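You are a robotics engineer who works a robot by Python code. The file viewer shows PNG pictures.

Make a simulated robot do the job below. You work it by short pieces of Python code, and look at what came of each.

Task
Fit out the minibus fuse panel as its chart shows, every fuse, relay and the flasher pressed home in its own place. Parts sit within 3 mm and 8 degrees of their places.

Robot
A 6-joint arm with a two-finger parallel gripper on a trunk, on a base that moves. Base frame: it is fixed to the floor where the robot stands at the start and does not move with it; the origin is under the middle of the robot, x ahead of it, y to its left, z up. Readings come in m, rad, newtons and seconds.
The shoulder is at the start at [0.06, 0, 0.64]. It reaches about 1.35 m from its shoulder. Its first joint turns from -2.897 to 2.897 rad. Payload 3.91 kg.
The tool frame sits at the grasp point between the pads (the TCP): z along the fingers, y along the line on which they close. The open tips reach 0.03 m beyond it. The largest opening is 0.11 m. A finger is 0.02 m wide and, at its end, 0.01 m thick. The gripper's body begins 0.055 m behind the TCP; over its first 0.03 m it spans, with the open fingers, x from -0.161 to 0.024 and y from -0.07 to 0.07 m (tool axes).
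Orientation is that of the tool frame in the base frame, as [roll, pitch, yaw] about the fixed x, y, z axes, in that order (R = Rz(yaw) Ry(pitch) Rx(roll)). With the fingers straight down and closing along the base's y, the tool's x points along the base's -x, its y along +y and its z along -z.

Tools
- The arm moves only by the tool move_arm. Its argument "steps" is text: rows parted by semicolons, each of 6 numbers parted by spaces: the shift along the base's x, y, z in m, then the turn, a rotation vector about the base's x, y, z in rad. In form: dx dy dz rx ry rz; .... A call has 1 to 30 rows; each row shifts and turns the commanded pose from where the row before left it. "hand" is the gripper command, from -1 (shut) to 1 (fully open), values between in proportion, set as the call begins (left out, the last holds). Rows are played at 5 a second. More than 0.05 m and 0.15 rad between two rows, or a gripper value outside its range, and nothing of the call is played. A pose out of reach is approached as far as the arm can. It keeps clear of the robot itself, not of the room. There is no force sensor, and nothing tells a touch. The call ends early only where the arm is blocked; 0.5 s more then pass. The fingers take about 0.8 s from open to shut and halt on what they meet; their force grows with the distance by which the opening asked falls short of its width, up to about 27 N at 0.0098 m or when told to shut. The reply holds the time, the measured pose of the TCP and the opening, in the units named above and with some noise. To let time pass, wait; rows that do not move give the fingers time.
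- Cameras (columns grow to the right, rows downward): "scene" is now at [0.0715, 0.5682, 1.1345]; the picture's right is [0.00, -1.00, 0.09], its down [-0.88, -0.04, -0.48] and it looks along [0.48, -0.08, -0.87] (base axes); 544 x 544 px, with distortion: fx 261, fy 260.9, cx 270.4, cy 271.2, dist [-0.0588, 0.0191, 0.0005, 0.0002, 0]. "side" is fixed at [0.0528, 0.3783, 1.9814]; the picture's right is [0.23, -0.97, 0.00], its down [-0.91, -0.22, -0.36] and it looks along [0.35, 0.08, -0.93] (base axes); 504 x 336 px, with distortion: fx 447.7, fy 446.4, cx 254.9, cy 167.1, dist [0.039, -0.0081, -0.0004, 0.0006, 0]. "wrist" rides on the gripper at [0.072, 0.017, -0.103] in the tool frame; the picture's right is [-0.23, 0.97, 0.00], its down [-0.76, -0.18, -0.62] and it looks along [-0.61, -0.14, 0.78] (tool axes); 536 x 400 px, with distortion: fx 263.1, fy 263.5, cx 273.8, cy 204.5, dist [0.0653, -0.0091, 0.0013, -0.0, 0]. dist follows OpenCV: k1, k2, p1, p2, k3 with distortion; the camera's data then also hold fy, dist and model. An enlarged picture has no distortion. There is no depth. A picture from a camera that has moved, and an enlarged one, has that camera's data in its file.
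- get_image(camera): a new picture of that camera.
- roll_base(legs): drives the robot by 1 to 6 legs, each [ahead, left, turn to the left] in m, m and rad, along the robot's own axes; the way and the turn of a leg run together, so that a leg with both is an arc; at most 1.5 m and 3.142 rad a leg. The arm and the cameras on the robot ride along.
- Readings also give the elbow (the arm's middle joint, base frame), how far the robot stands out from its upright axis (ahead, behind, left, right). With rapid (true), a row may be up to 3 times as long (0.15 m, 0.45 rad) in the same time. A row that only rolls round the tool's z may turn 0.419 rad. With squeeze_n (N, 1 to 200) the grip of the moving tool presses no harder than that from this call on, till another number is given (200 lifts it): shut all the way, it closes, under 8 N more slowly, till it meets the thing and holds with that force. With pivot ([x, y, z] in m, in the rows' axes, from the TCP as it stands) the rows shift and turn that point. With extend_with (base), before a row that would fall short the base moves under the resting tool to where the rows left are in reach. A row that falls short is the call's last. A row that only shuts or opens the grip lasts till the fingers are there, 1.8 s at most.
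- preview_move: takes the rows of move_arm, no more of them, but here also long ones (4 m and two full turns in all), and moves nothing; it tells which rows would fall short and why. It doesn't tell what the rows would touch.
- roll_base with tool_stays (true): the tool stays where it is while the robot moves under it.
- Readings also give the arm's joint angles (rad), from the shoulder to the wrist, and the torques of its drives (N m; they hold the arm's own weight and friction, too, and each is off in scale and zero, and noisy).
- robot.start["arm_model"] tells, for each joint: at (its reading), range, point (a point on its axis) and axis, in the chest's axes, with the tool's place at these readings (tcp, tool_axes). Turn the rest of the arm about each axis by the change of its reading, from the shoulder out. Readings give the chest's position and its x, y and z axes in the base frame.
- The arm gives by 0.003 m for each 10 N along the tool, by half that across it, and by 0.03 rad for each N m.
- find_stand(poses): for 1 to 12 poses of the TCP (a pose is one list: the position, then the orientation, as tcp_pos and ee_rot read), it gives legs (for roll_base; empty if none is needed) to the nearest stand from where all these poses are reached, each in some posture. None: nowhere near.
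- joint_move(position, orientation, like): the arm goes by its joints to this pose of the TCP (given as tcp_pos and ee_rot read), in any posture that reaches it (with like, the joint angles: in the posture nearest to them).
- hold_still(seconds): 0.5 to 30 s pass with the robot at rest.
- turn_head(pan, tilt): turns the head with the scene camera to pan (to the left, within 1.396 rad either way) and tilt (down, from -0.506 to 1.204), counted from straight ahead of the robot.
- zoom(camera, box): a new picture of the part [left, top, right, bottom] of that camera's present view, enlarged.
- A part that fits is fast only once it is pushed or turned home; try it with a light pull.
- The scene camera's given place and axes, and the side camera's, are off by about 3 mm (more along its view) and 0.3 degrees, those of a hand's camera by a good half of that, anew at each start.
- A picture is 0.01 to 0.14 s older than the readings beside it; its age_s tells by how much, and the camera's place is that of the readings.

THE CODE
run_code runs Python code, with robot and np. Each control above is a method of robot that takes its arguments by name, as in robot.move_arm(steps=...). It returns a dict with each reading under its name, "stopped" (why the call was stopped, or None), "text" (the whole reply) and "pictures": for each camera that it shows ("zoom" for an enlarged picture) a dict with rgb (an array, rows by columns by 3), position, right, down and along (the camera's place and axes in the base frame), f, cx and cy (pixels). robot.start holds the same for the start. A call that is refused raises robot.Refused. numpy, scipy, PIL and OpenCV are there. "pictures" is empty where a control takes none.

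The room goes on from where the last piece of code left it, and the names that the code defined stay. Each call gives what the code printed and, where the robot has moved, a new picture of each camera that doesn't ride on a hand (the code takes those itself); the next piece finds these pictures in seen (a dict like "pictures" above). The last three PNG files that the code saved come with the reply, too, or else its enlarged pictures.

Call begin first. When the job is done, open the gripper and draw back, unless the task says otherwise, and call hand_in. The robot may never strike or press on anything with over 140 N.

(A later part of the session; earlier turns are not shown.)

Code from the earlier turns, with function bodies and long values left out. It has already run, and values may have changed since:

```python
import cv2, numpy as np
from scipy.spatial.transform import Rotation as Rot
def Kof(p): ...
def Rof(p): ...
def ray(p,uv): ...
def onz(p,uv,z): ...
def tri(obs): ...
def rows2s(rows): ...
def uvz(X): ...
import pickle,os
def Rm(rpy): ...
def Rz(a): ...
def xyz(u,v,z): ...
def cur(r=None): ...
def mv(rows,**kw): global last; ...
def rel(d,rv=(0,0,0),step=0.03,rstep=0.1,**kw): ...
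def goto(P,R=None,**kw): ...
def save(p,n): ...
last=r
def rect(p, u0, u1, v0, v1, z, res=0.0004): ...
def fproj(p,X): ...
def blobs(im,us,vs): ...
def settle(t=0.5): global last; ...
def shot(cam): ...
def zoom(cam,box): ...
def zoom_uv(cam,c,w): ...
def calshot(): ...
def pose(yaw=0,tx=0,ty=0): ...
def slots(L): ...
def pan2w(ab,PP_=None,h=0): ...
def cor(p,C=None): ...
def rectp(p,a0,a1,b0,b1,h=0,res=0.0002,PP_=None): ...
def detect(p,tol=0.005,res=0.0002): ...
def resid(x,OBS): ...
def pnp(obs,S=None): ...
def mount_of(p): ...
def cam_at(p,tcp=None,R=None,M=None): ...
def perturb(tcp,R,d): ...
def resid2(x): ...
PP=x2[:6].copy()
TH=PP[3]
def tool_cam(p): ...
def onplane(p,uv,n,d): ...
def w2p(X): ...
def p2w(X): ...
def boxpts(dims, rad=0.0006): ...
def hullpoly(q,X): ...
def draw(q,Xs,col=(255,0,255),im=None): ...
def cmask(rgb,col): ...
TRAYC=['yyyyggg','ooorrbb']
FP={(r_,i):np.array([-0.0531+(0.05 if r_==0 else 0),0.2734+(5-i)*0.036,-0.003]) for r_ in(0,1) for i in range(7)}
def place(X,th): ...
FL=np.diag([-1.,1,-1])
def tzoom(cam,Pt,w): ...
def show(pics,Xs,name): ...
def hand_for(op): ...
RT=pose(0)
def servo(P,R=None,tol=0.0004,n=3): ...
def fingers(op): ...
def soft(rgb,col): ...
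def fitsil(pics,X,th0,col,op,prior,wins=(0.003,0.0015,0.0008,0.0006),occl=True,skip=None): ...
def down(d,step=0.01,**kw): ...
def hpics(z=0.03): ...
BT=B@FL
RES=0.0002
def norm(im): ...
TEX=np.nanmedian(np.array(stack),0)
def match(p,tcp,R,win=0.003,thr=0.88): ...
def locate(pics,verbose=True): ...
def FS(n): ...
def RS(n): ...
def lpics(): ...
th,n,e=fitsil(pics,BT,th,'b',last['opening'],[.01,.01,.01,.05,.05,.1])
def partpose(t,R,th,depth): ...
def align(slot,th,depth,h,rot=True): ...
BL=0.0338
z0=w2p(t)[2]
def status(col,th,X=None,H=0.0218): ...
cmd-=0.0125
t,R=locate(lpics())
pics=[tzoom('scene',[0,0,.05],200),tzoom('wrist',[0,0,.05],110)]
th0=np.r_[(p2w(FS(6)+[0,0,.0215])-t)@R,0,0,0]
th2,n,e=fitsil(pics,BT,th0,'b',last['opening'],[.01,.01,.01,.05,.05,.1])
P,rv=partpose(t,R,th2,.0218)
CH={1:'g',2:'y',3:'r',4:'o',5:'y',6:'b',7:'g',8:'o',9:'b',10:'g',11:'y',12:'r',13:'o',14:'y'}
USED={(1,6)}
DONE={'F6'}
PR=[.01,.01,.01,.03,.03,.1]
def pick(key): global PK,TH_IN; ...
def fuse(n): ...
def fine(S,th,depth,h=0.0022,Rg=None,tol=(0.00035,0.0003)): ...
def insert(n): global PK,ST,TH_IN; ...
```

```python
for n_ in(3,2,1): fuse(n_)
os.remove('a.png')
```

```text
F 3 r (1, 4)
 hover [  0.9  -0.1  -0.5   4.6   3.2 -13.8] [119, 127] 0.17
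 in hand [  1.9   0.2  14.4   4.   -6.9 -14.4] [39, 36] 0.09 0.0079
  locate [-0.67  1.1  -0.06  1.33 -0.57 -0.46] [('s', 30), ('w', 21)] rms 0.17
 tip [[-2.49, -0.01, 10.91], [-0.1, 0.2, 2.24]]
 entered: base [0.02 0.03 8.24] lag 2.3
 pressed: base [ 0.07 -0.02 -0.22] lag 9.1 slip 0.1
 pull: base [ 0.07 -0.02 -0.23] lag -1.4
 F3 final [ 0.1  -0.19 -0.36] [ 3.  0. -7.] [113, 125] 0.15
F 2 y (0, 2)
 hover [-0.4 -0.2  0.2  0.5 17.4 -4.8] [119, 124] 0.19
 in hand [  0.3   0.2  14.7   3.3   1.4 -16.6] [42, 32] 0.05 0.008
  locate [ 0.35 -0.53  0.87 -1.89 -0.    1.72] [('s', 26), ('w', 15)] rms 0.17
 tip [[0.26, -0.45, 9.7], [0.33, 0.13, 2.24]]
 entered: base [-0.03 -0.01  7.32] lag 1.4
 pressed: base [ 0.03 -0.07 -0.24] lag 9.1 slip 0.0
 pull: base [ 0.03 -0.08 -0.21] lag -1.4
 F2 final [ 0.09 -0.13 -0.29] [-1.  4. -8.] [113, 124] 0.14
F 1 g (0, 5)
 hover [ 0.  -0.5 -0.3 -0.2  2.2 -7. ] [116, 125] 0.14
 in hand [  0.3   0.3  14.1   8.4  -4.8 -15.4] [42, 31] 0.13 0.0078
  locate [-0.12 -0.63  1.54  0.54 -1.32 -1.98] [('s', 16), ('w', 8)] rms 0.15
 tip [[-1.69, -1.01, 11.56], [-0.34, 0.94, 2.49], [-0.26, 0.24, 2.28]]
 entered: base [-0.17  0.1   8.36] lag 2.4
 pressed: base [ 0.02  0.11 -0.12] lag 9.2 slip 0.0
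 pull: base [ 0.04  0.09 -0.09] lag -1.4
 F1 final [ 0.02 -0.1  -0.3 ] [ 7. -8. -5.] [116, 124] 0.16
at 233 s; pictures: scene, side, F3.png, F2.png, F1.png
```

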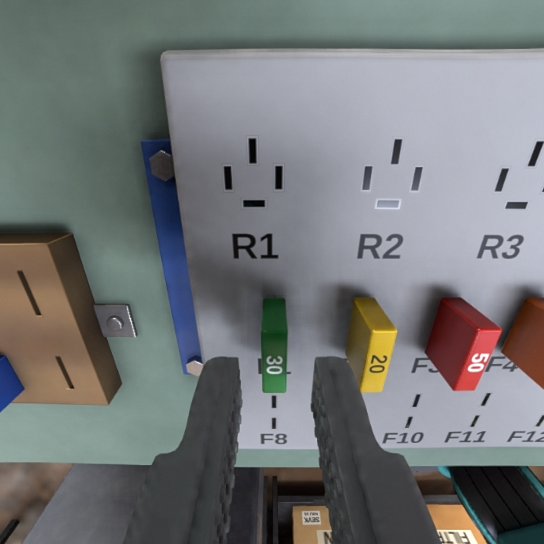

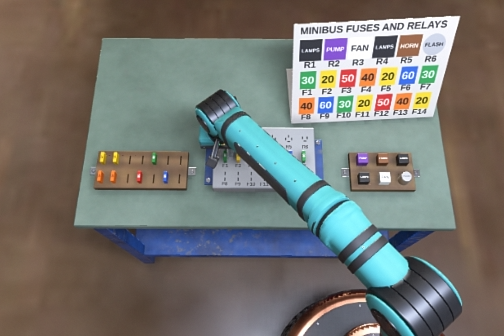

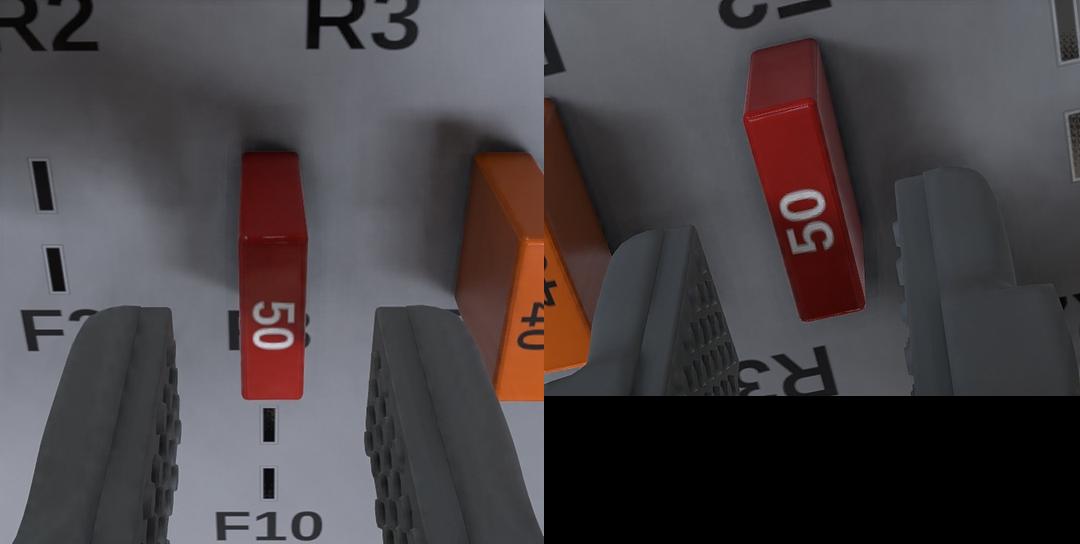

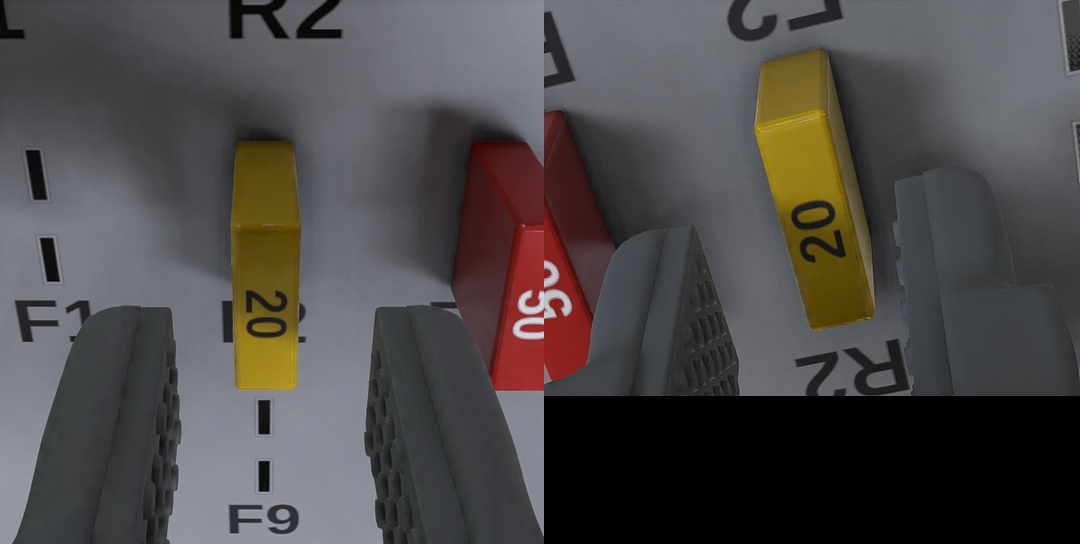

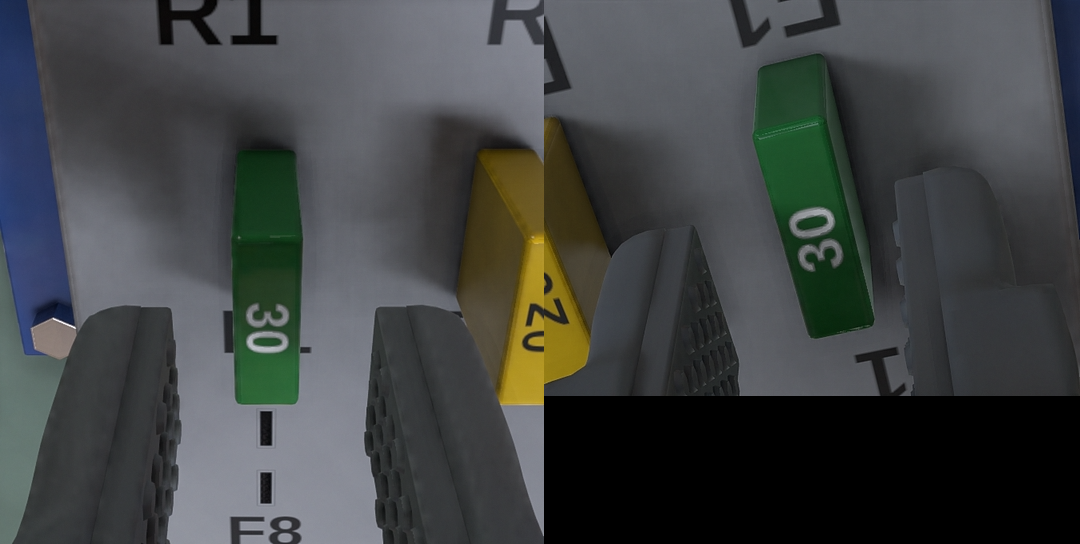

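```python
TEX=np.vstack([TEX,np.ones((30,TEX.shape[1]),np.float32)]);EXT=(-0.085-30*RES,0.09,-0.14,0.14)
m=(TEX<0.72).astype(np.uint8);n,l,st,ce=cv2.connectedComponentsWithStats(m)
FEAT=[]
for i in range(1,n):
    x_,y_,w_,h_,A=st[i]
    if A>150 and w_<110 and h_<80 and y_>25 and x_>25 and y_+h_<TEX.shape[0]-25 and x_+w_<TEX.shape[1]-25: FEAT.append((x_-6,y_-6,w_+12,h_+12))
print(len(FEAT))
for n_ in(14,13): fuse(n_)
```

```text
95
F 14 y (0, 1)
 hover [  0.7  -1.9   0.2   2.5  51.7 -10.3] [119, 125] 0.21
 in hand [  0.3   0.1  15.5  -0.6  16.8 -13.7] [44, 33] 0.08 0.0079
  locate [-0.35  0.11  1.27 -2.71 -0.53  1.8 ] [('s', 12), ('w', 14)] rms 0.18
 tip [[-2.77, 0.75, 7.72], [0.21, -0.27, 2.18]]
 entered: base [-0.1   0.31  6.88] lag 1.0
 pressed: base [ 0.13  0.15 -0.33] lag 9.1 slip 0.1
 pull: base [ 0.12  0.14 -0.27] lag -1.3
 F14 final [ 0.26  0.05 -0.27] [ 9.  5. -9.] [114, 124] 0.14
F 13 o (1, 1)
 hover [  1.   -1.4   0.4  -0.6  -9.5 -10.3] [114, 124] 0.21
 in hand [ -0.    0.1  13.8  -1.7   1.3 -14.6] [42, 30] 0.07 0.008
  locate [-0.34  0.62  0.84 -0.81 -1.56  1.75] [('s', 13), ('w', 18)] rms 0.19
 tip [[-0.01, -1.01, 11.19], [-0.54, -0.64, 1.43], [0.49, 0.0, 2.06], [0.48, -0.01, 2.07], [-0.49, -0.38, 1.68], [-0.46, 0.27, 2.27], [-0.47, 0.27, 2.28], [0.42, -0.43, 2.42], [-0.58, 0.2, 2.07]]
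Traceback (most recent call last):
  File "code34", line 9, in <module>
    for n_ in(14,13): fuse(n_)
                      ~~~~^^^^
  File "code31", line 58, in fuse
    print('F',n,CH[n],key);pick(key);insert(n)
                                     ~~~~~~^^^
  File "code32", line 20, in insert
    t,R,P=fine(S,th,BL)
          ~~~~^^^^^^^^^
  File "code32", line 10, in fine
    print(' tip',log);assert np.abs(er[:2]).max()<0.0005
                             ^^^^^^^^^^^^^^^^^^^^^^^^^^^
AssertionError
at 281 s; pictures: scene, side, F14.png, a.png
```

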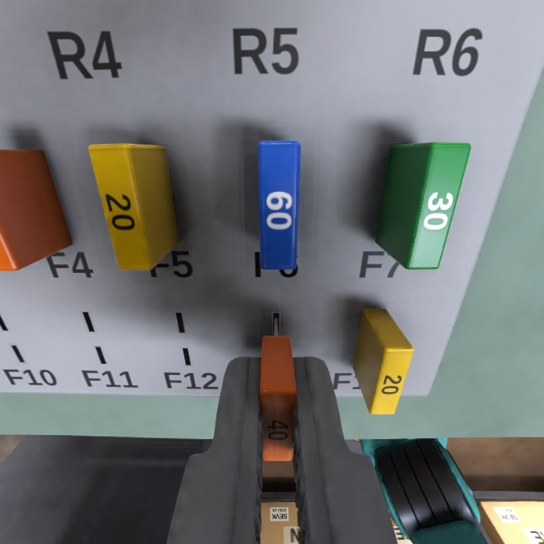

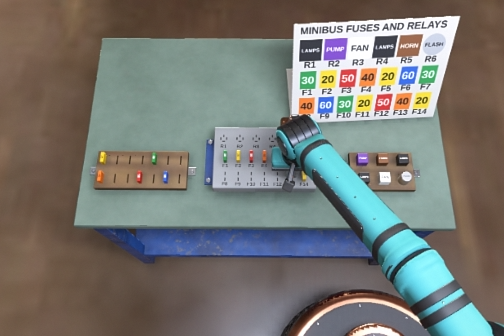

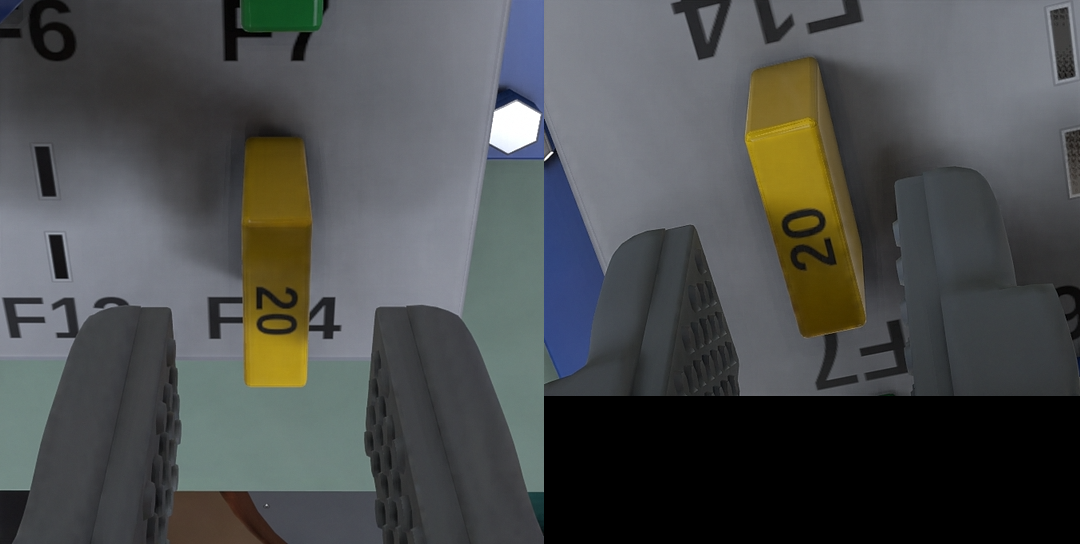

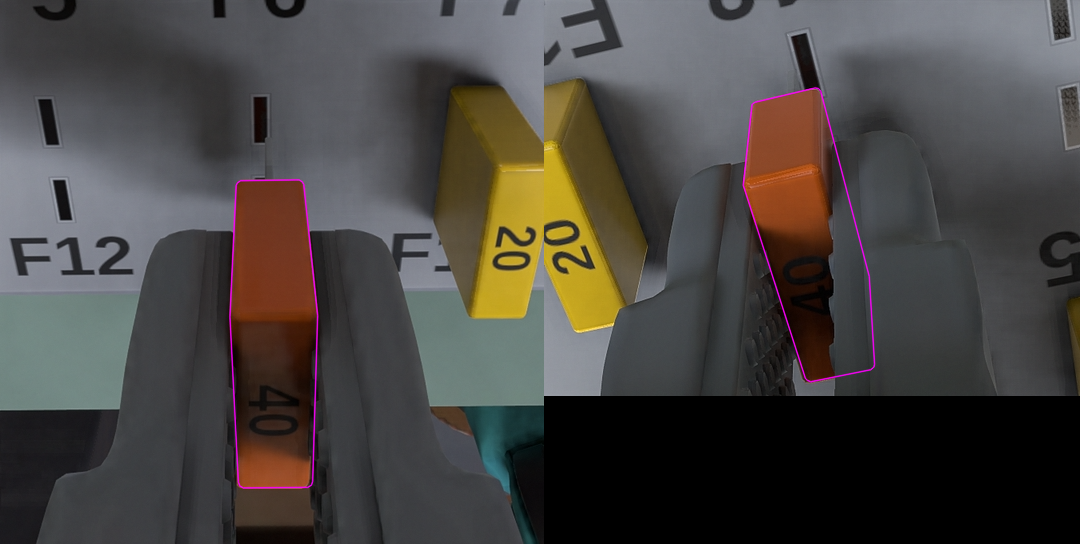

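```python
def fine(S,th,depth,h=0.0022,Rg=None,tol=(0.00035,0.0003)):
    Rg=RT if Rg is None else Rg;log=[]
    for it in range(7):
        t,R=locate(lpics(),it==0);P,rv=partpose(t,R,th,depth);er=S+[0,0,h]-P;rvt=Rot.from_matrix(Rg@R.T).as_rotvec();log.append(((P-S)*1000).round(2).tolist())
        if it and abs(er[0])<tol[0] and abs(er[1])<tol[1]: break
        if it==6: break
        if it or np.linalg.norm(rvt)<0.004: rvt=np.zeros(3)
        d=(1 if it<2 else 0.7)*(Rz(TH)@er)-np.cross(rvt,R@(th[:3]+[0,0,depth]))
        up=max(0,0.007+d[2]);dn=d[2]-up
        mv([np.r_[d[:2],up,rvt],[0]*6,[0,0,dn/2,0,0,0],[0,0,dn/2,0,0,0]]);settle()
    print(' tip',log);assert np.abs(er[:2]).max()<0.0006
    return t,R,P
insert(13);fuse(12)
```

```text
in hand [ -0.    0.1  13.8  -1.    1.3 -14.2] [42, 30] 0.06 0.008
  locate [-0.48 -0.12  0.8  -1.01 -1.06  1.53] [('s', 14), ('w', 18)] rms 0.18
 tip [[-1.61, 0.68, 11.46], [0.39, 0.49, 2.35], [-0.77, -0.69, 1.83], [0.26, -0.09, 2.34]]
 entered: base [0.25 0.16 6.68] lag 0.8
 pressed: base [ 0.17  0.1  -0.3 ] lag 9.0 slip 0.0
 pull: base [ 0.17  0.1  -0.23] lag -1.3
 F13 final [ 0.22  0.   -0.22] [ 6. -0. -8.] [117, 125] 0.14
F 12 r (1, 3)
 hover [ 0.5  0.2  0.9 -0.7 -2.5  0.3] [117, 130] 0.17
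 in hand [  0.2   0.2  14.7   2.4 -10.7 -13.4] [43, 30] 0.08 0.0077
  locate [ 0.08  0.06  0.79 -0.37 -1.2   0.93] [('s', 14), ('w', 22)] rms 0.18
 tip [[0.72, -1.03, 10.32], [-0.14, 0.64, 2.66], [-0.24, -0.54, 1.96], [-0.33, 0.37, 2.34], [0.59, -0.07, 2.26], [-0.54, -0.34, 2.5], [-0.03, -0.05, 2.29]]
 entered: base [0.01 0.16 6.67] lag 0.8
 pressed: base [ 0.05  0.09 -0.28] lag 9.1 slip 0.1
 pull: base [-0.01  0.11 -0.17] lag -1.3
 F12 final [ 0.07  0.02 -0.34] [ 9. -9. -7.] [114, 125] 0.16
at 331 s; pictures: scene, side, F13.png, a.png, F12.png
```

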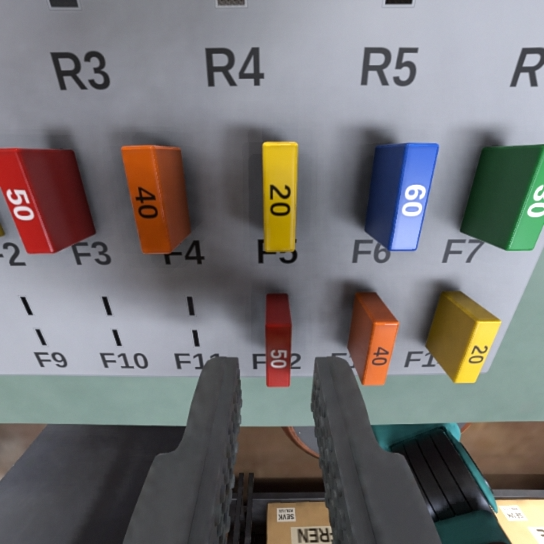

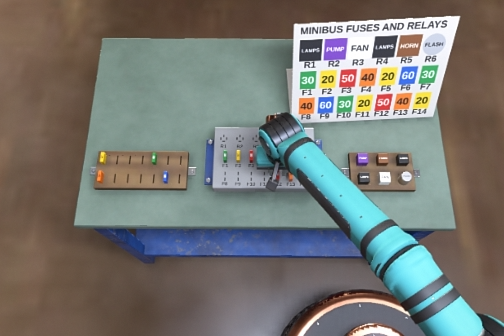

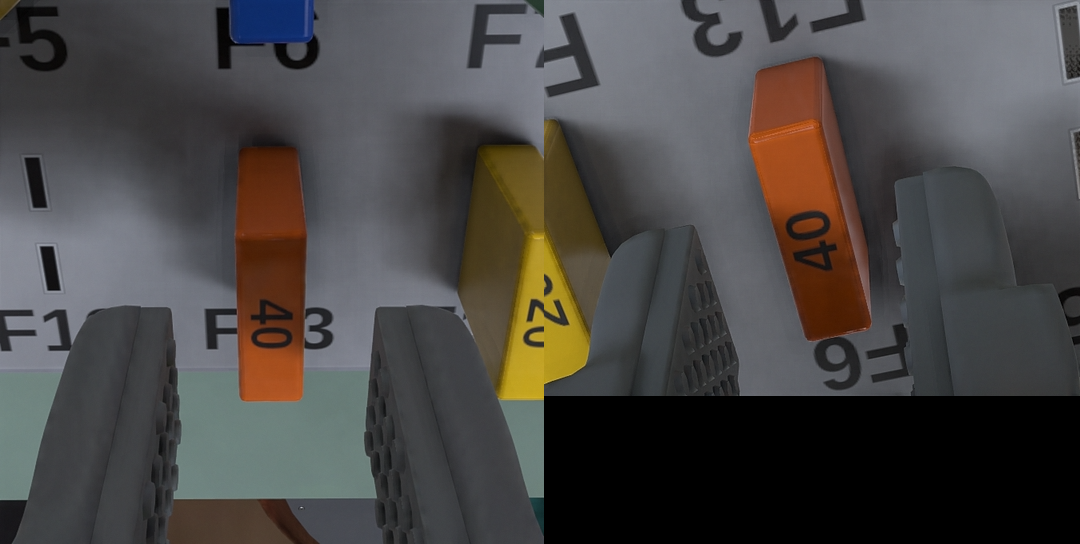

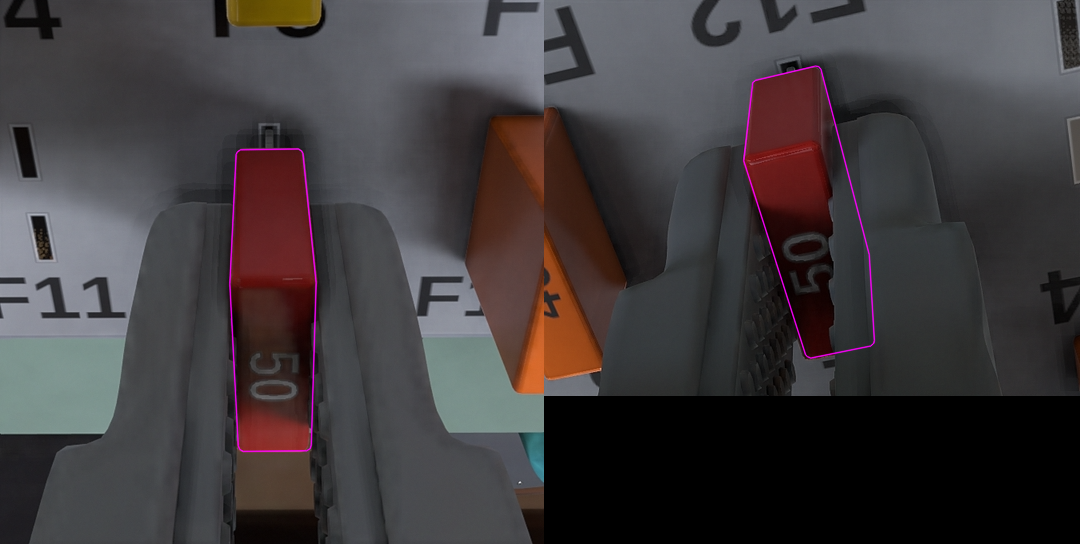

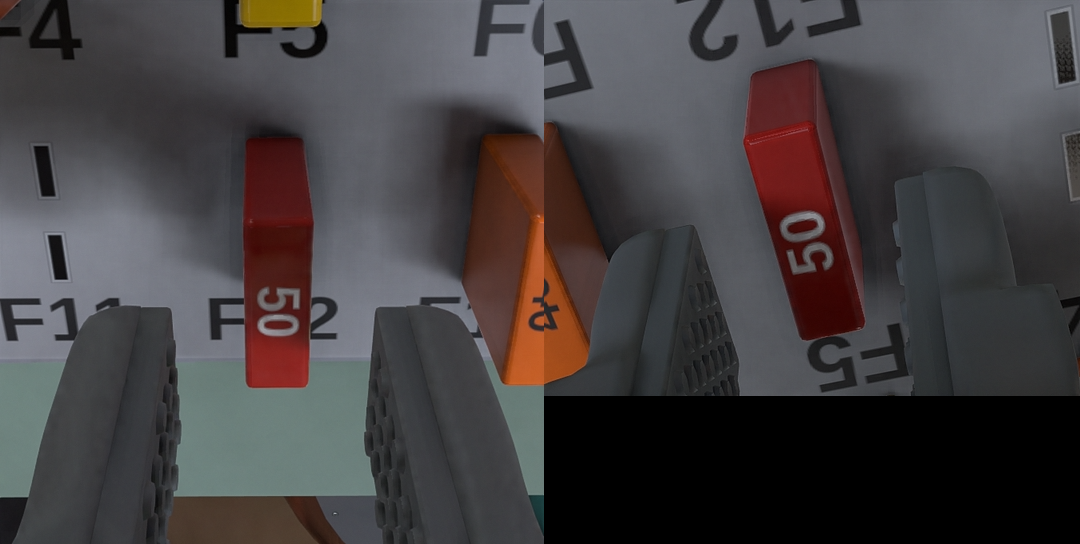

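```python
fine.__defaults__=(0.0022,None,(0.00042,0.0004))
for n_ in(11,10,9,8): fuse(n_)
os.remove('a.png')
```

```text
F 11 y (0, 0)
 hover [-1.8 -0.1 -0.3  0.1 91.3  0.4] [116, 123] 0.23
Traceback (most recent call last):
  File "code36", line 2, in <module>
    for n_ in(11,10,9,8): fuse(n_)
                          ~~~~^^^^
  File "code31", line 58, in fuse
    print('F',n,CH[n],key);pick(key);insert(n)
                           ~~~~^^^^^
  File "code31", line 15, in pick
    assert len(n)==2 and min(n)>40 and e<0.4 and np.abs(th-th0)[:3].max()<0.003 and np.abs(th[3:]).max()<0.06
           ^^^^^^^^^^^^^^^^^^^^^^^^^^^^^^^^^^^^^^^^^^^^^^^^^^^^^^^^^^^^^^^^^^^^^^^^^^^^^^^^^^^^^^^^^^^^^^^^^^
AssertionError
at 336 s; pictures: scene, side, a.png
```

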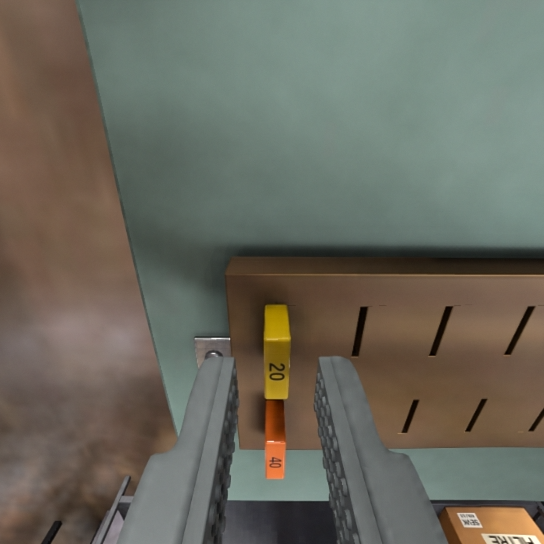

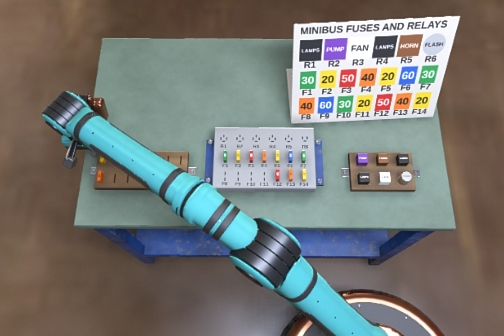

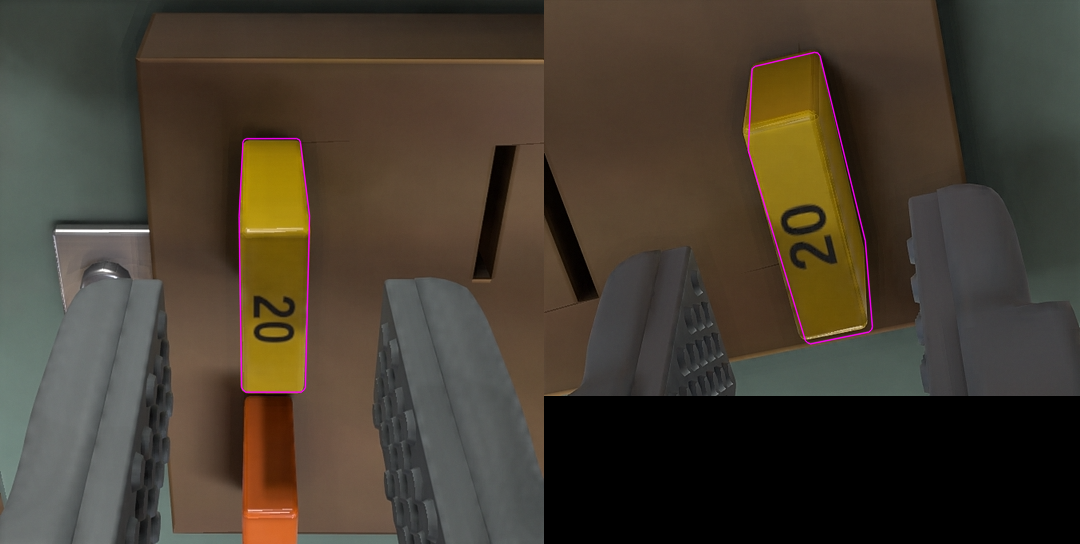

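```python
def pick(key):
    global TH_IN,PK
    col=TRAYC[key[0]][key[1]];Ptop=p2w(FP[key])
    z=w2p(cur()[0])[2]
    if z<0.075: rel([0,0,0.08-z])
    goto(np.r_[Ptop[:2],PP[2]+0.08],RT,hand=hand_for(0.024),step=0.04);goto(Ptop+[0,0,0.038],RT,step=0.02);settle()
    t,R=cur();th0=np.r_[(Ptop-t)@R,Rot.from_matrix(R.T@RT).as_rotvec()]
    PK=[tzoom('scene',th0[:3]+[0,0,.01],200),tzoom('wrist',th0[:3]+[0,0,.01],110)]
    th,n,e=fitsil(PK,BT,th0,col,last['opening'],[.01,.01,.01,.001,.0005,.1]);print(' hover',((th-th0)*1000).round(1),n,e)
    show(PK,[place(BT,th)],'a.png')
    assert len(n)==2 and min(n)>40 and e<0.4 and np.abs(th-th0)[:3].max()<0.003 and np.abs(th[3:]).max()<0.06
    d=R@(th[:3]-[0.0002,0.0002,0.0148])
    rel([d[0],d[1],0]);rel([0,0,d[2]],step=0.01)
    r=mv([[0]*6]*3,hand=-1);assert 0.006<r['opening']<0.0095,r['opening']
    rel([0,0,0.016],step=0.005);rel([0,0,0.082-w2p(cur()[0])[2]],step=0.02);USED.add(key)
    TH_IN=np.r_[0.0002,0.0002,0.0148,0,0,0]
for n_ in(11,10,9,8): fuse(n_)
os.remove('a.png')
```

```text
F 11 y (0, 0)
 hover [ 0.8 -1.  -0.3 -0.1  0.1 -9.7] [119, 126] 0.22
 in hand [  0.4   0.1  15.5  -2.6   8.2 -15.4] [44, 34] 0.08 0.0079
  locate [-1.12  0.74  0.2  -3.19  0.14  1.9 ] [('s', 14), ('w', 20)] rms 0.17
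 tip [[-0.59, -0.28, 11.06], [0.39, 0.12, 2.09]]
 entered: base [-0.05  0.34  8.26] lag 2.3
 pressed: base [ 0.16  0.17 -0.29] lag 9.0 slip 0.0
 pull: base [ 0.17  0.2  -0.21] lag -1.3
 F11 final [ 0.25  0.08 -0.26] [ 9.  8. -9.] [113, 125] 0.14
F 10 g (0, 4)
 hover [ 0.7  0.2  0.2  0.4  0.  -6.5] [117, 129] 0.14
 in hand [ -0.5   0.2  14.7   5.6  -7.  -14.3] [44, 29] 0.1 0.0078
  locate [ 0.95  0.57  0.06 -0.97  0.24  0.86] [('s', 12), ('w', 19)] rms 0.17
 tip [[0.98, 0.73, 10.49], [0.06, 0.07, 2.21]]
 entered: base [-0.12  0.12  8.22] lag 2.3
 pressed: base [ 0.2   0.14 -0.25] lag 9.1 slip 0.1
 pull: base [-0.31  0.24  0.08] lag -1.3
 F10 final [ 0.24  0.03 -0.33] [ 9.  5. -8.] [115, 122] 0.15
F 9 b (1, 5)
 hover [-1.2  0.5 -0.3  0.7 -0.  -8.2] [119, 131] 0.15
 in hand [  0.    0.2  15.    3.6   7.5 -14.7] [44, 32] 0.09 0.0077
  locate [0.29 0.16 1.35 0.16 1.02 0.83] [('s', 7), ('w', 13)] rms 0.17
 tip [[0.0, -0.15, 10.1], [0.25, 0.03, 2.77]]
 entered: base [0.11 0.21 6.76] lag 0.8
 pressed: base [-0.62  0.2   0.06] lag 9.1 slip -0.1
 pull: base [-0.66  0.18  0.13] lag -1.3
 F9 final [ 0.28  0.05 -0.27] [ 1. -3. -7.] [114, 124] 0.15
F 8 o (1, 0)
 hover [ 1.   0.4 -1.1  0.1 -0.  -7.9] [117, 125] 0.2
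 in hand [  0.2   0.   13.7  -7.3   1.4 -15.2] [40, 31] 0.07 0.0081
  locate [ 1.06 -0.34 -0.18  0.25 -0.93 -0.92] [('s', 3), ('w', 8)] rms 0.16
 tip [[1.39, -0.37, 12.08], [-1.46, -0.16, 1.59], [0.49, 0.08, 1.74], [0.63, -0.07, 1.84], [-0.24, -0.05, 2.91]]
 entered: base [-0.2   0.26  7.32] lag 1.4
 pressed: base [ 0.09  0.21 -0.12] lag 9.2 slip 0.0
 pull: base [ 0.07  0.22 -0.05] lag -1.3
 F8 final [ 0.12  0.15 -0.14] [ 2. 15. -6.] [117, 126] 0.15
at 433 s; pictures: scene, side, F10.png, F9.png, F8.png
```

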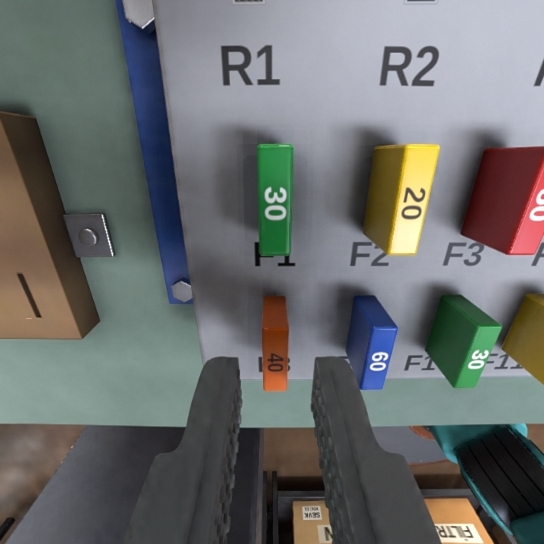

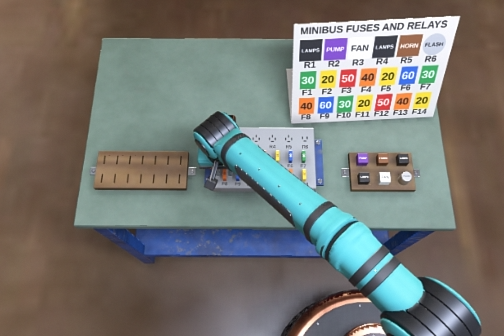

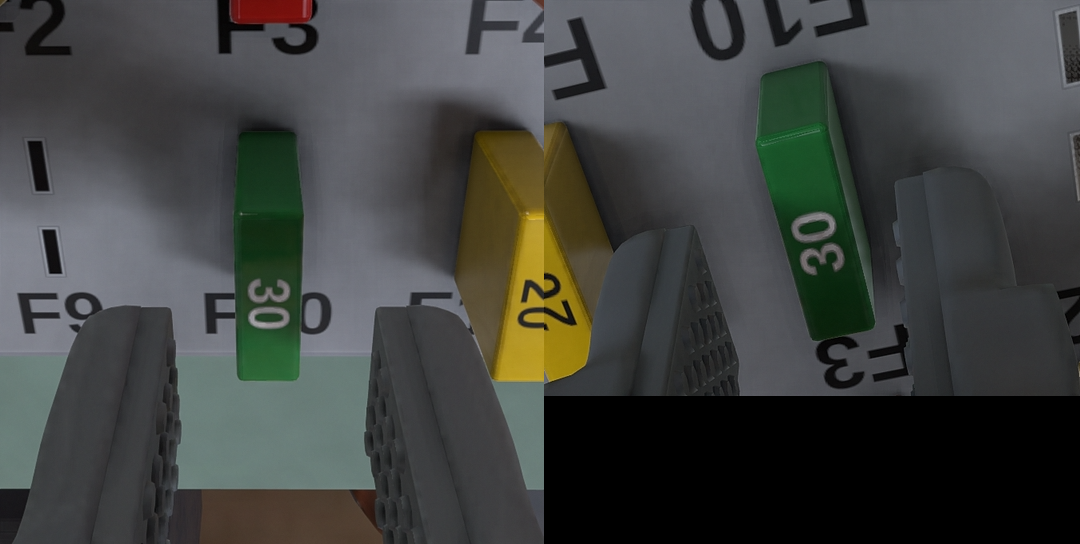

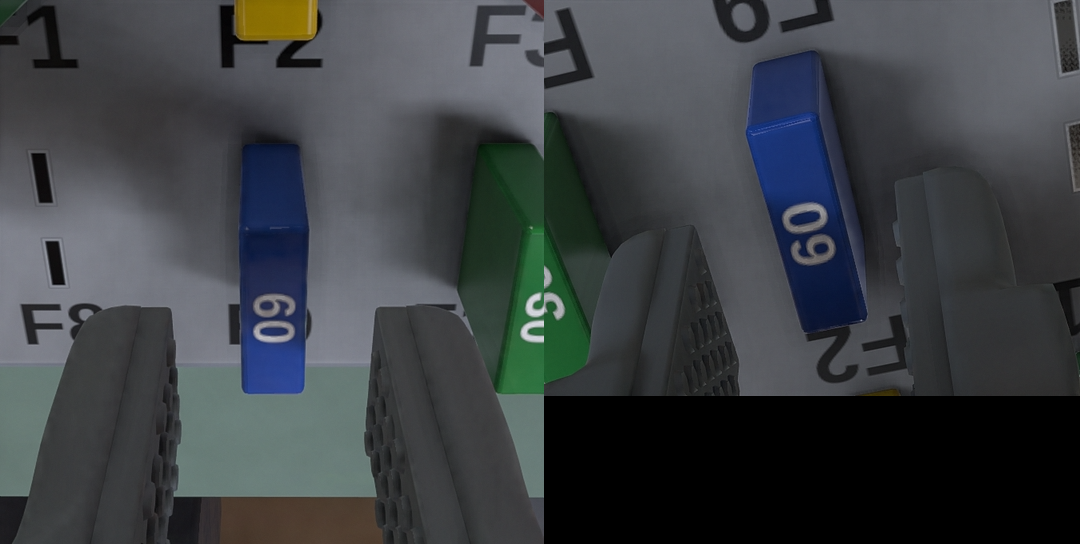

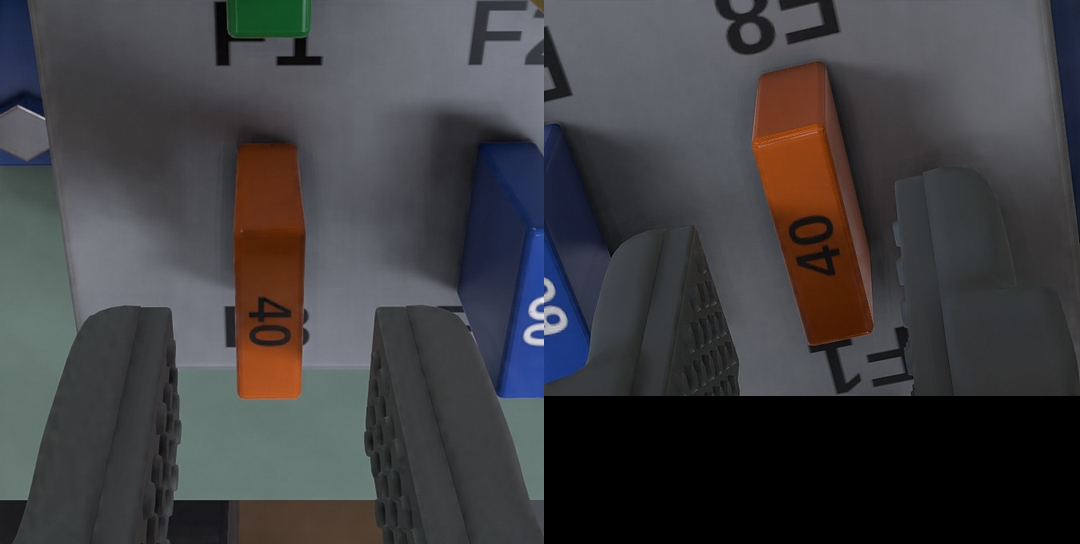

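```python
rel([0,0,0.06],step=0.03)
goto(xyz(0.555,0.0,0.945),RT,hand=hand_for(0.07),step=0.04);settle()
print(last['text'])
w=shot('wrist');save(w,'w.png')
ra=zoom('scene',[130,70,410,350]);rb=zoom('wrist',[150,40,400,227]);save(ra,'a.png');save(rb,'b.png')
```

```text
t: 438.3
tcp_pos: [0.5394, 0.1251, 0.9441]
ee_rot: [-3.14, -0.002, -2.915]
opening: 0.07
joint angles: [-0.255, -0.162, 0.0, 1.965, -0.002, 1.339, 0.03]
joint torques: [-2.66, -18.08, -3.35, -25.04, 0.42, -0.16, -0.2]
elbow: [0.0127, -0.0114, 1.2335]
robot x, y, heading: [-0.0, 0.0021, 0.004]
stands out: [0.658, 0.305, 0.305, 0.305]
chest position: [0.061, -0.0002, 0.6401]
chest axes: [[1.0, 0.0, -0.0022], [0.0, 1.0, -0.0003], [0.0022, 0.0003, 1.0]]
head pan, tilt: [-0.002, 0.421]
at 438 s; pictures: scene, side, w.png, a.png, b.png
```

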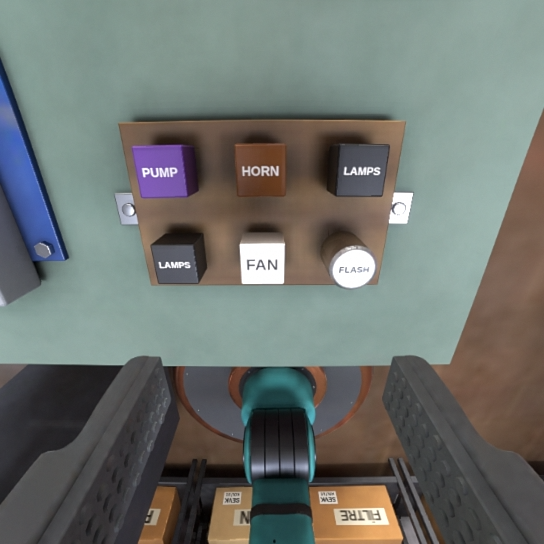

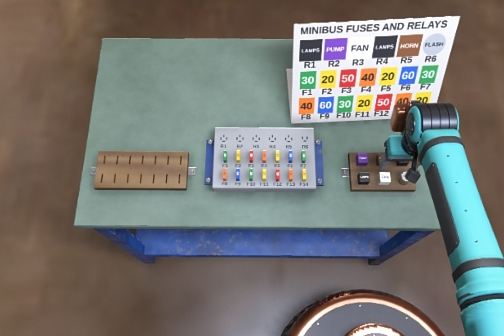

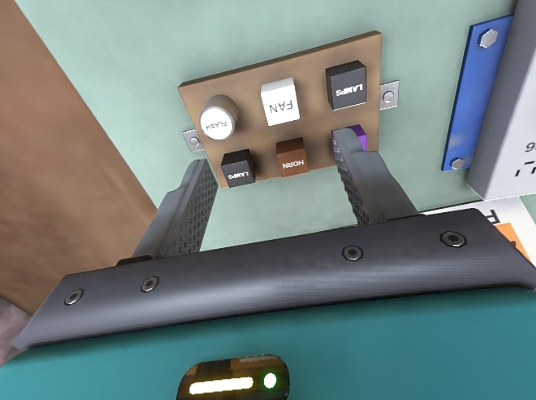

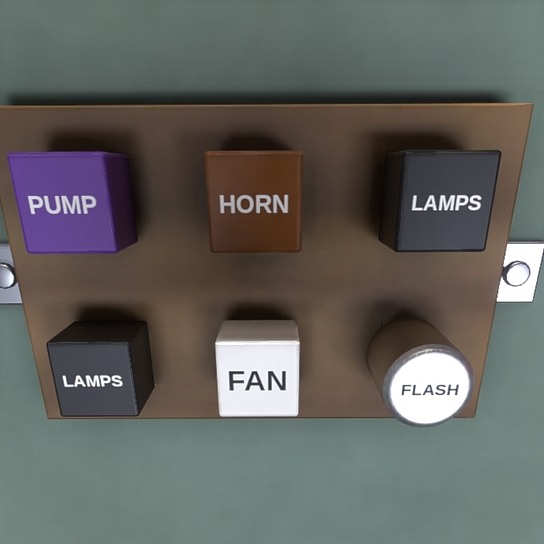

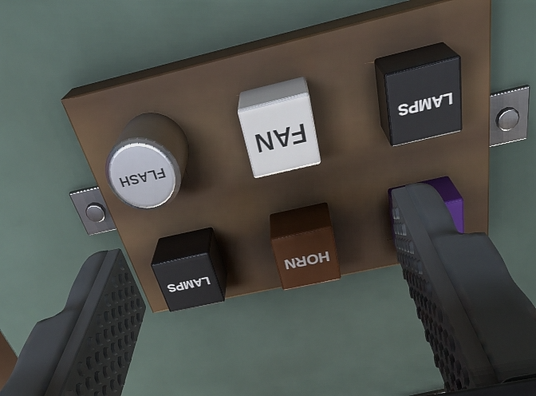

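```python
A1=cam_at(ra);A2=cam_at(rb)
for n,ua,ub in [('fan far-left top',(216,343),(321,164)),('fan far-right top',(300,342),(254,179)),('fan near-right top',(298,416),(238,109)),('fan near-left top',(220,416),(309,92)),('fan text',(257,380),(280,137)),('horn text',(254,204),(307,260)),('lamps1 text',(92,381),(426,105)),('lamps2 text',(446,202),(190,284)),('flash text',(430,389),(143,178)),('tray nl',(48,418),(488,-10)),('tray nr',(472,417),(62,98)),('tray fr',(533,103),(154,312))]:
    X,e=tri([(A1,ua),(A2,ub)]);print(n,w2p(X)*1000,e)
print('fan base',w2p(onz(A1,(222,320),0.797))*1000,w2p(onz(A2,(304,77),0.797))*1000)
print('pump',w2p(onz(A1,(62,204),0.825))*1000)
for uv in[(383,385),(474,385),(428,344),(428,427)]: print(w2p(onz(A1,uv,0.833))*1000)
```

```text
fan far-left top [ -40.1229 -315.6417    1.2113] [0.55, 0.44]
fan far-right top [ -40.0227 -343.2872    0.8773] [0.08, 0.06]
fan near-right top [ -67.8249 -342.977    -0.3395] [0.46, 0.42]
fan near-left top [ -67.718  -315.4263   -0.3253] [0.51, 0.48]
fan text [ -53.9007 -329.1489   -0.08  ] [0.67, 0.58]
horn text [   2.1877 -329.0371    0.8119] [0.16, 0.11]
lamps1 text [ -53.501  -273.0222    1.1458] [0.3, 0.26]
lamps2 text [   2.4665 -384.6858    0.6509] [0.84, 0.5]
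flash text [ -53.4507 -385.132     8.8212] [0.04, 0.03]
tray nl [ -81.374  -241.9923  -25.3639] [1.11, 1.14]
tray nr [ -82.1007 -416.6274  -26.5373] [0.29, 0.26]
tray fr [  30.0202 -416.62    -25.5447] [0.77, 0.4]
fan base [ -40.0018 -315.2372  -25.1341] [ -67.3613 -315.8252  -25.1341]
pump [   2.5393 -273.9832    2.8659]
[ -51.0864 -369.3331   10.8659]
[ -51.1923 -398.209    10.8659]
[ -37.4448 -381.8642   10.8659]
[ -66.2949 -385.5523   10.8659]
at 438 s; pictures: none, as the robot has not moved
```

```python
RP={'lamps1':(-0.0537,-0.2731),'fan':(-0.0537,-0.3291),'flash':(-0.0537,-0.3851),'pump':(0.0023,-0.2731),'horn':(0.0023,-0.3291),'lamps2':(0.0023,-0.3851)}
RH=0.0252
RB=boxpts((0.0279,0.0279,RH),0.0008)@FL
Ptop=p2w(np.r_[RP['pump'],0.0003])
goto(Ptop+[0,0,0.08],RT,hand=hand_for(0.044));goto(Ptop+[0,0,0.040],RT,step=0.02);settle()
t,R=cur();th0=np.r_[(Ptop-t)@R,Rot.from_matrix(R.T@RT).as_rotvec()]
PK=[tzoom('scene',th0[:3]+[0,0,.01],220),tzoom('wrist',th0[:3]+[0,0,.01],130)]
for l_ in(0.0274,0.0279,0.0284):
  for h_ in(0.0245,0.025,0.0255,0.026):
    th,n,e=fitsil(PK,boxpts((l_,l_,h_),0.0008)@FL,th0,'p',last['opening'],[.01,.01,.01,.03,.03,.1]);print(l_,h_,((th-th0)*1000).round(1),n,e)
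th,n,e=fitsil(PK,RB,th0,'p',last['opening'],[.01,.01,.01,.03,.03,.1])
show(PK,[place(RB,th)],'a.png')
```

```text
0.0274 0.0245 [-0.8 -1.3 -1.8 -8.9 77.9 -1.7] [117, 153] 0.24
0.0274 0.025 [-0.6 -1.3 -1.9 -7.9 57.  -2.5] [118, 154] 0.23
0.0274 0.0255 [-0.4 -1.3 -2.  -6.6 38.  -3.1] [120, 153] 0.23
0.0274 0.026 [-0.2 -1.3 -2.  -7.1 17.3 -5.4] [143, 154] 0.26
0.0279 0.0245 [-0.2 -1.2 -1.7  1.5 28.1 -0.3] [119, 156] 0.13
0.0279 0.025 [-0.  -1.2 -1.7  2.2 12.4 -0.5] [126, 156] 0.16
0.0279 0.0255 [ 0.1 -1.2 -1.7  2.7 -1.6 -1.2] [149, 157] 0.17
0.0279 0.026 [  0.2  -1.2  -1.8   3.4 -12.3  -1.3] [150, 157] 0.14
0.0284 0.0245 [ 0.  -1.2 -1.3 12.6 -2.5  3.5] [146, 156] 0.28
0.0284 0.025 [  0.3  -1.2  -1.4  12.8 -18.8   3.4] [143, 158] 0.25
0.0284 0.0255 [  0.6  -1.2  -1.6  12.5 -35.    3.6] [140, 158] 0.23
0.0284 0.026 [  0.8  -1.2  -1.8  12.5 -49.1   4.7] [137, 159] 0.24
at 442 s; pictures: scene, side, a.png
```

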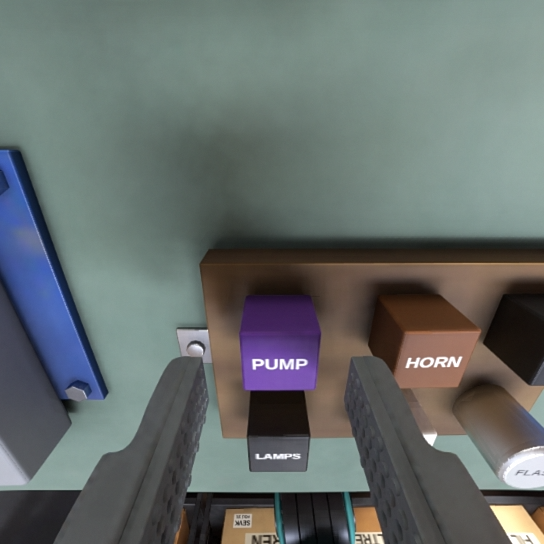

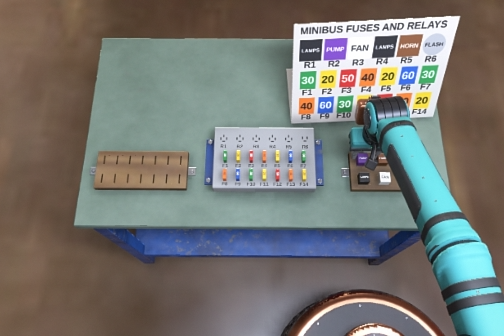

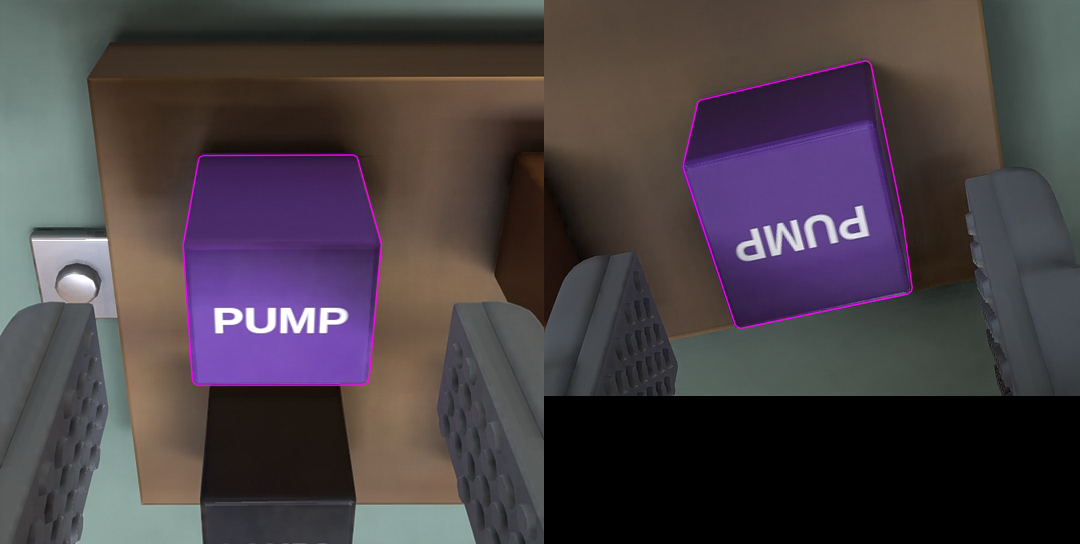

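```python
RH=0.0255;RB=boxpts((0.0279,0.0279,RH),0.0008)@FL
th,n,e=fitsil(PK,RB,th0,'p',last['opening'],[.01,.01,.01,.001,.0005,.1])
d=R@(th[:3]-[0.0002,0.0002,0.013])
rel([d[0],d[1],0]);rel([0,0,d[2]],step=0.01)
r=mv([[0]*6]*3,hand=-1);print(r['opening'])
rel([0,0,0.016],step=0.005);rel([0,0,0.06-w2p(cur()[0])[2]],step=0.02);settle()
def hpics2(): return [tzoom('scene',[0,0,0.038],240),tzoom('wrist',[0,0,0.032],130)]
PK=hpics2()
th,n,e=fitsil(PK,RB,np.r_[0.0002,0.0002,0.013,0,0,0],'p',last['opening'],PR);print(th*1000,n,e)
show(PK,[place(RB,th)],'a.png')
```

```text
0.027
[-0.4902  0.1834 13.1493 -0.9478  6.6134 -5.402 ] [99, 88] 0.07
at 447 s; pictures: scene, side, a.png
```

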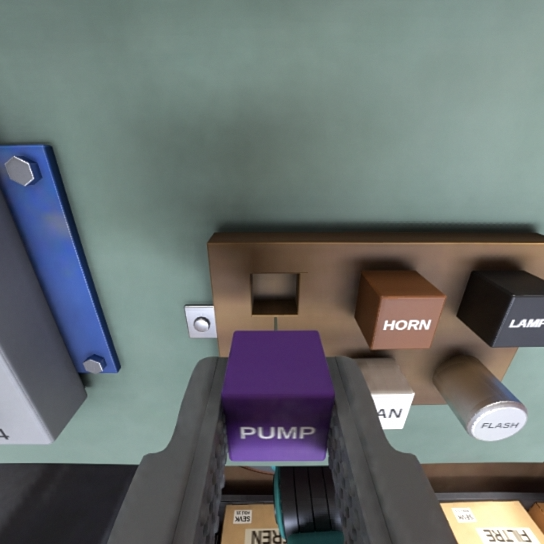

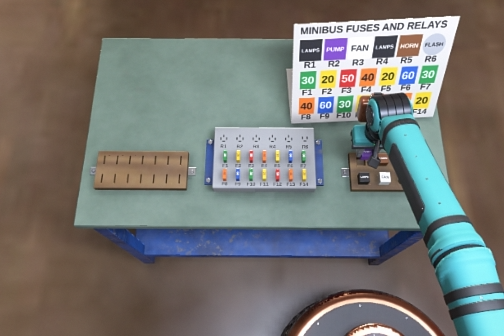

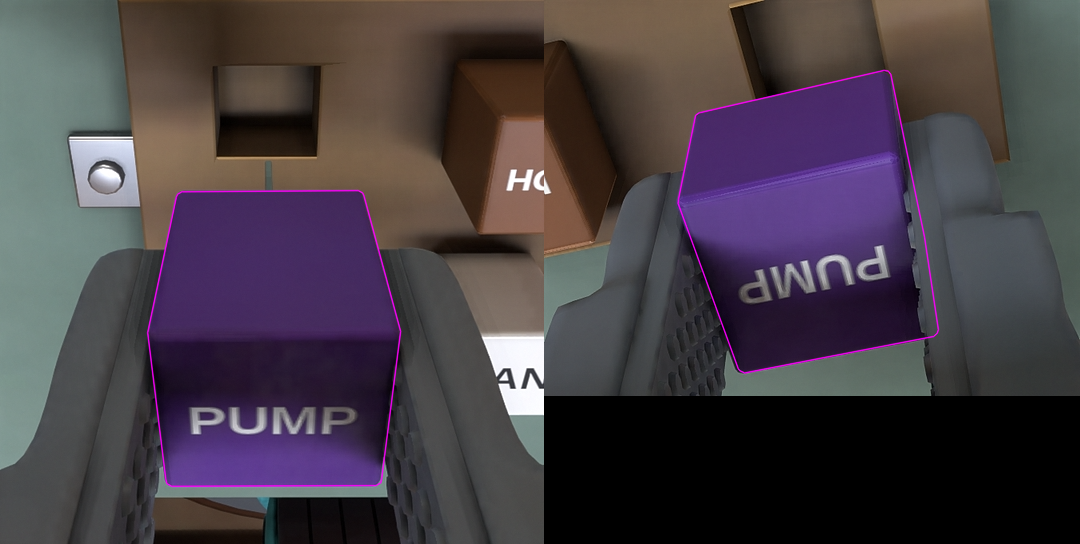

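```python
tip=onplane(tool_cam(PK[0]),(268,162),[1,0,0],-0.0115+th[0]);print(tip*1000,(tip[2]-th[2]-RH)*1000)
RL=RH+0.0112
TH_IN=th;S=RS(2)
rel([0,0,0.035])
goto(p2w(np.array([0.0,S[1],0.095])),RT,step=0.04);goto(p2w(S+[0,0,0.09]),RT);goto(p2w(S+[0,0,0.060]),RT,step=0.015);settle()
PK=hpics2();th,n,e=fitsil(PK,RB,TH_IN,'p',last['opening'],PR);print(th*1000,n,e)
def lpics(): return [zoom('scene',[60,200,490,440]),zoom('wrist',[150,20,400,207])]
t,R,P=fine(S,th,RL)
lp=lpics();show(lp,[],'b.png')
show([tzoom('scene',[-0.005,0,0.048],130),tzoom('wrist',[0.005,0,0.048],90)],[],'a.png')
```

```text
[-11.9902   0.3521  48.9376] 10.288300463794485
[-0.0398  1.2371 12.7328 53.8104  3.3097 -7.3348] [28, 16] 0.21
  locate [-0.22  0.67  0.89 -1.53  1.05  0.5 ] [('s', 13), ('w', 14)] rms 0.16
 tip [[-0.35, -0.24, 12.87], [-0.38, -0.21, 5.8]]
at 455 s; pictures: scene, side, b.png, a.png
```

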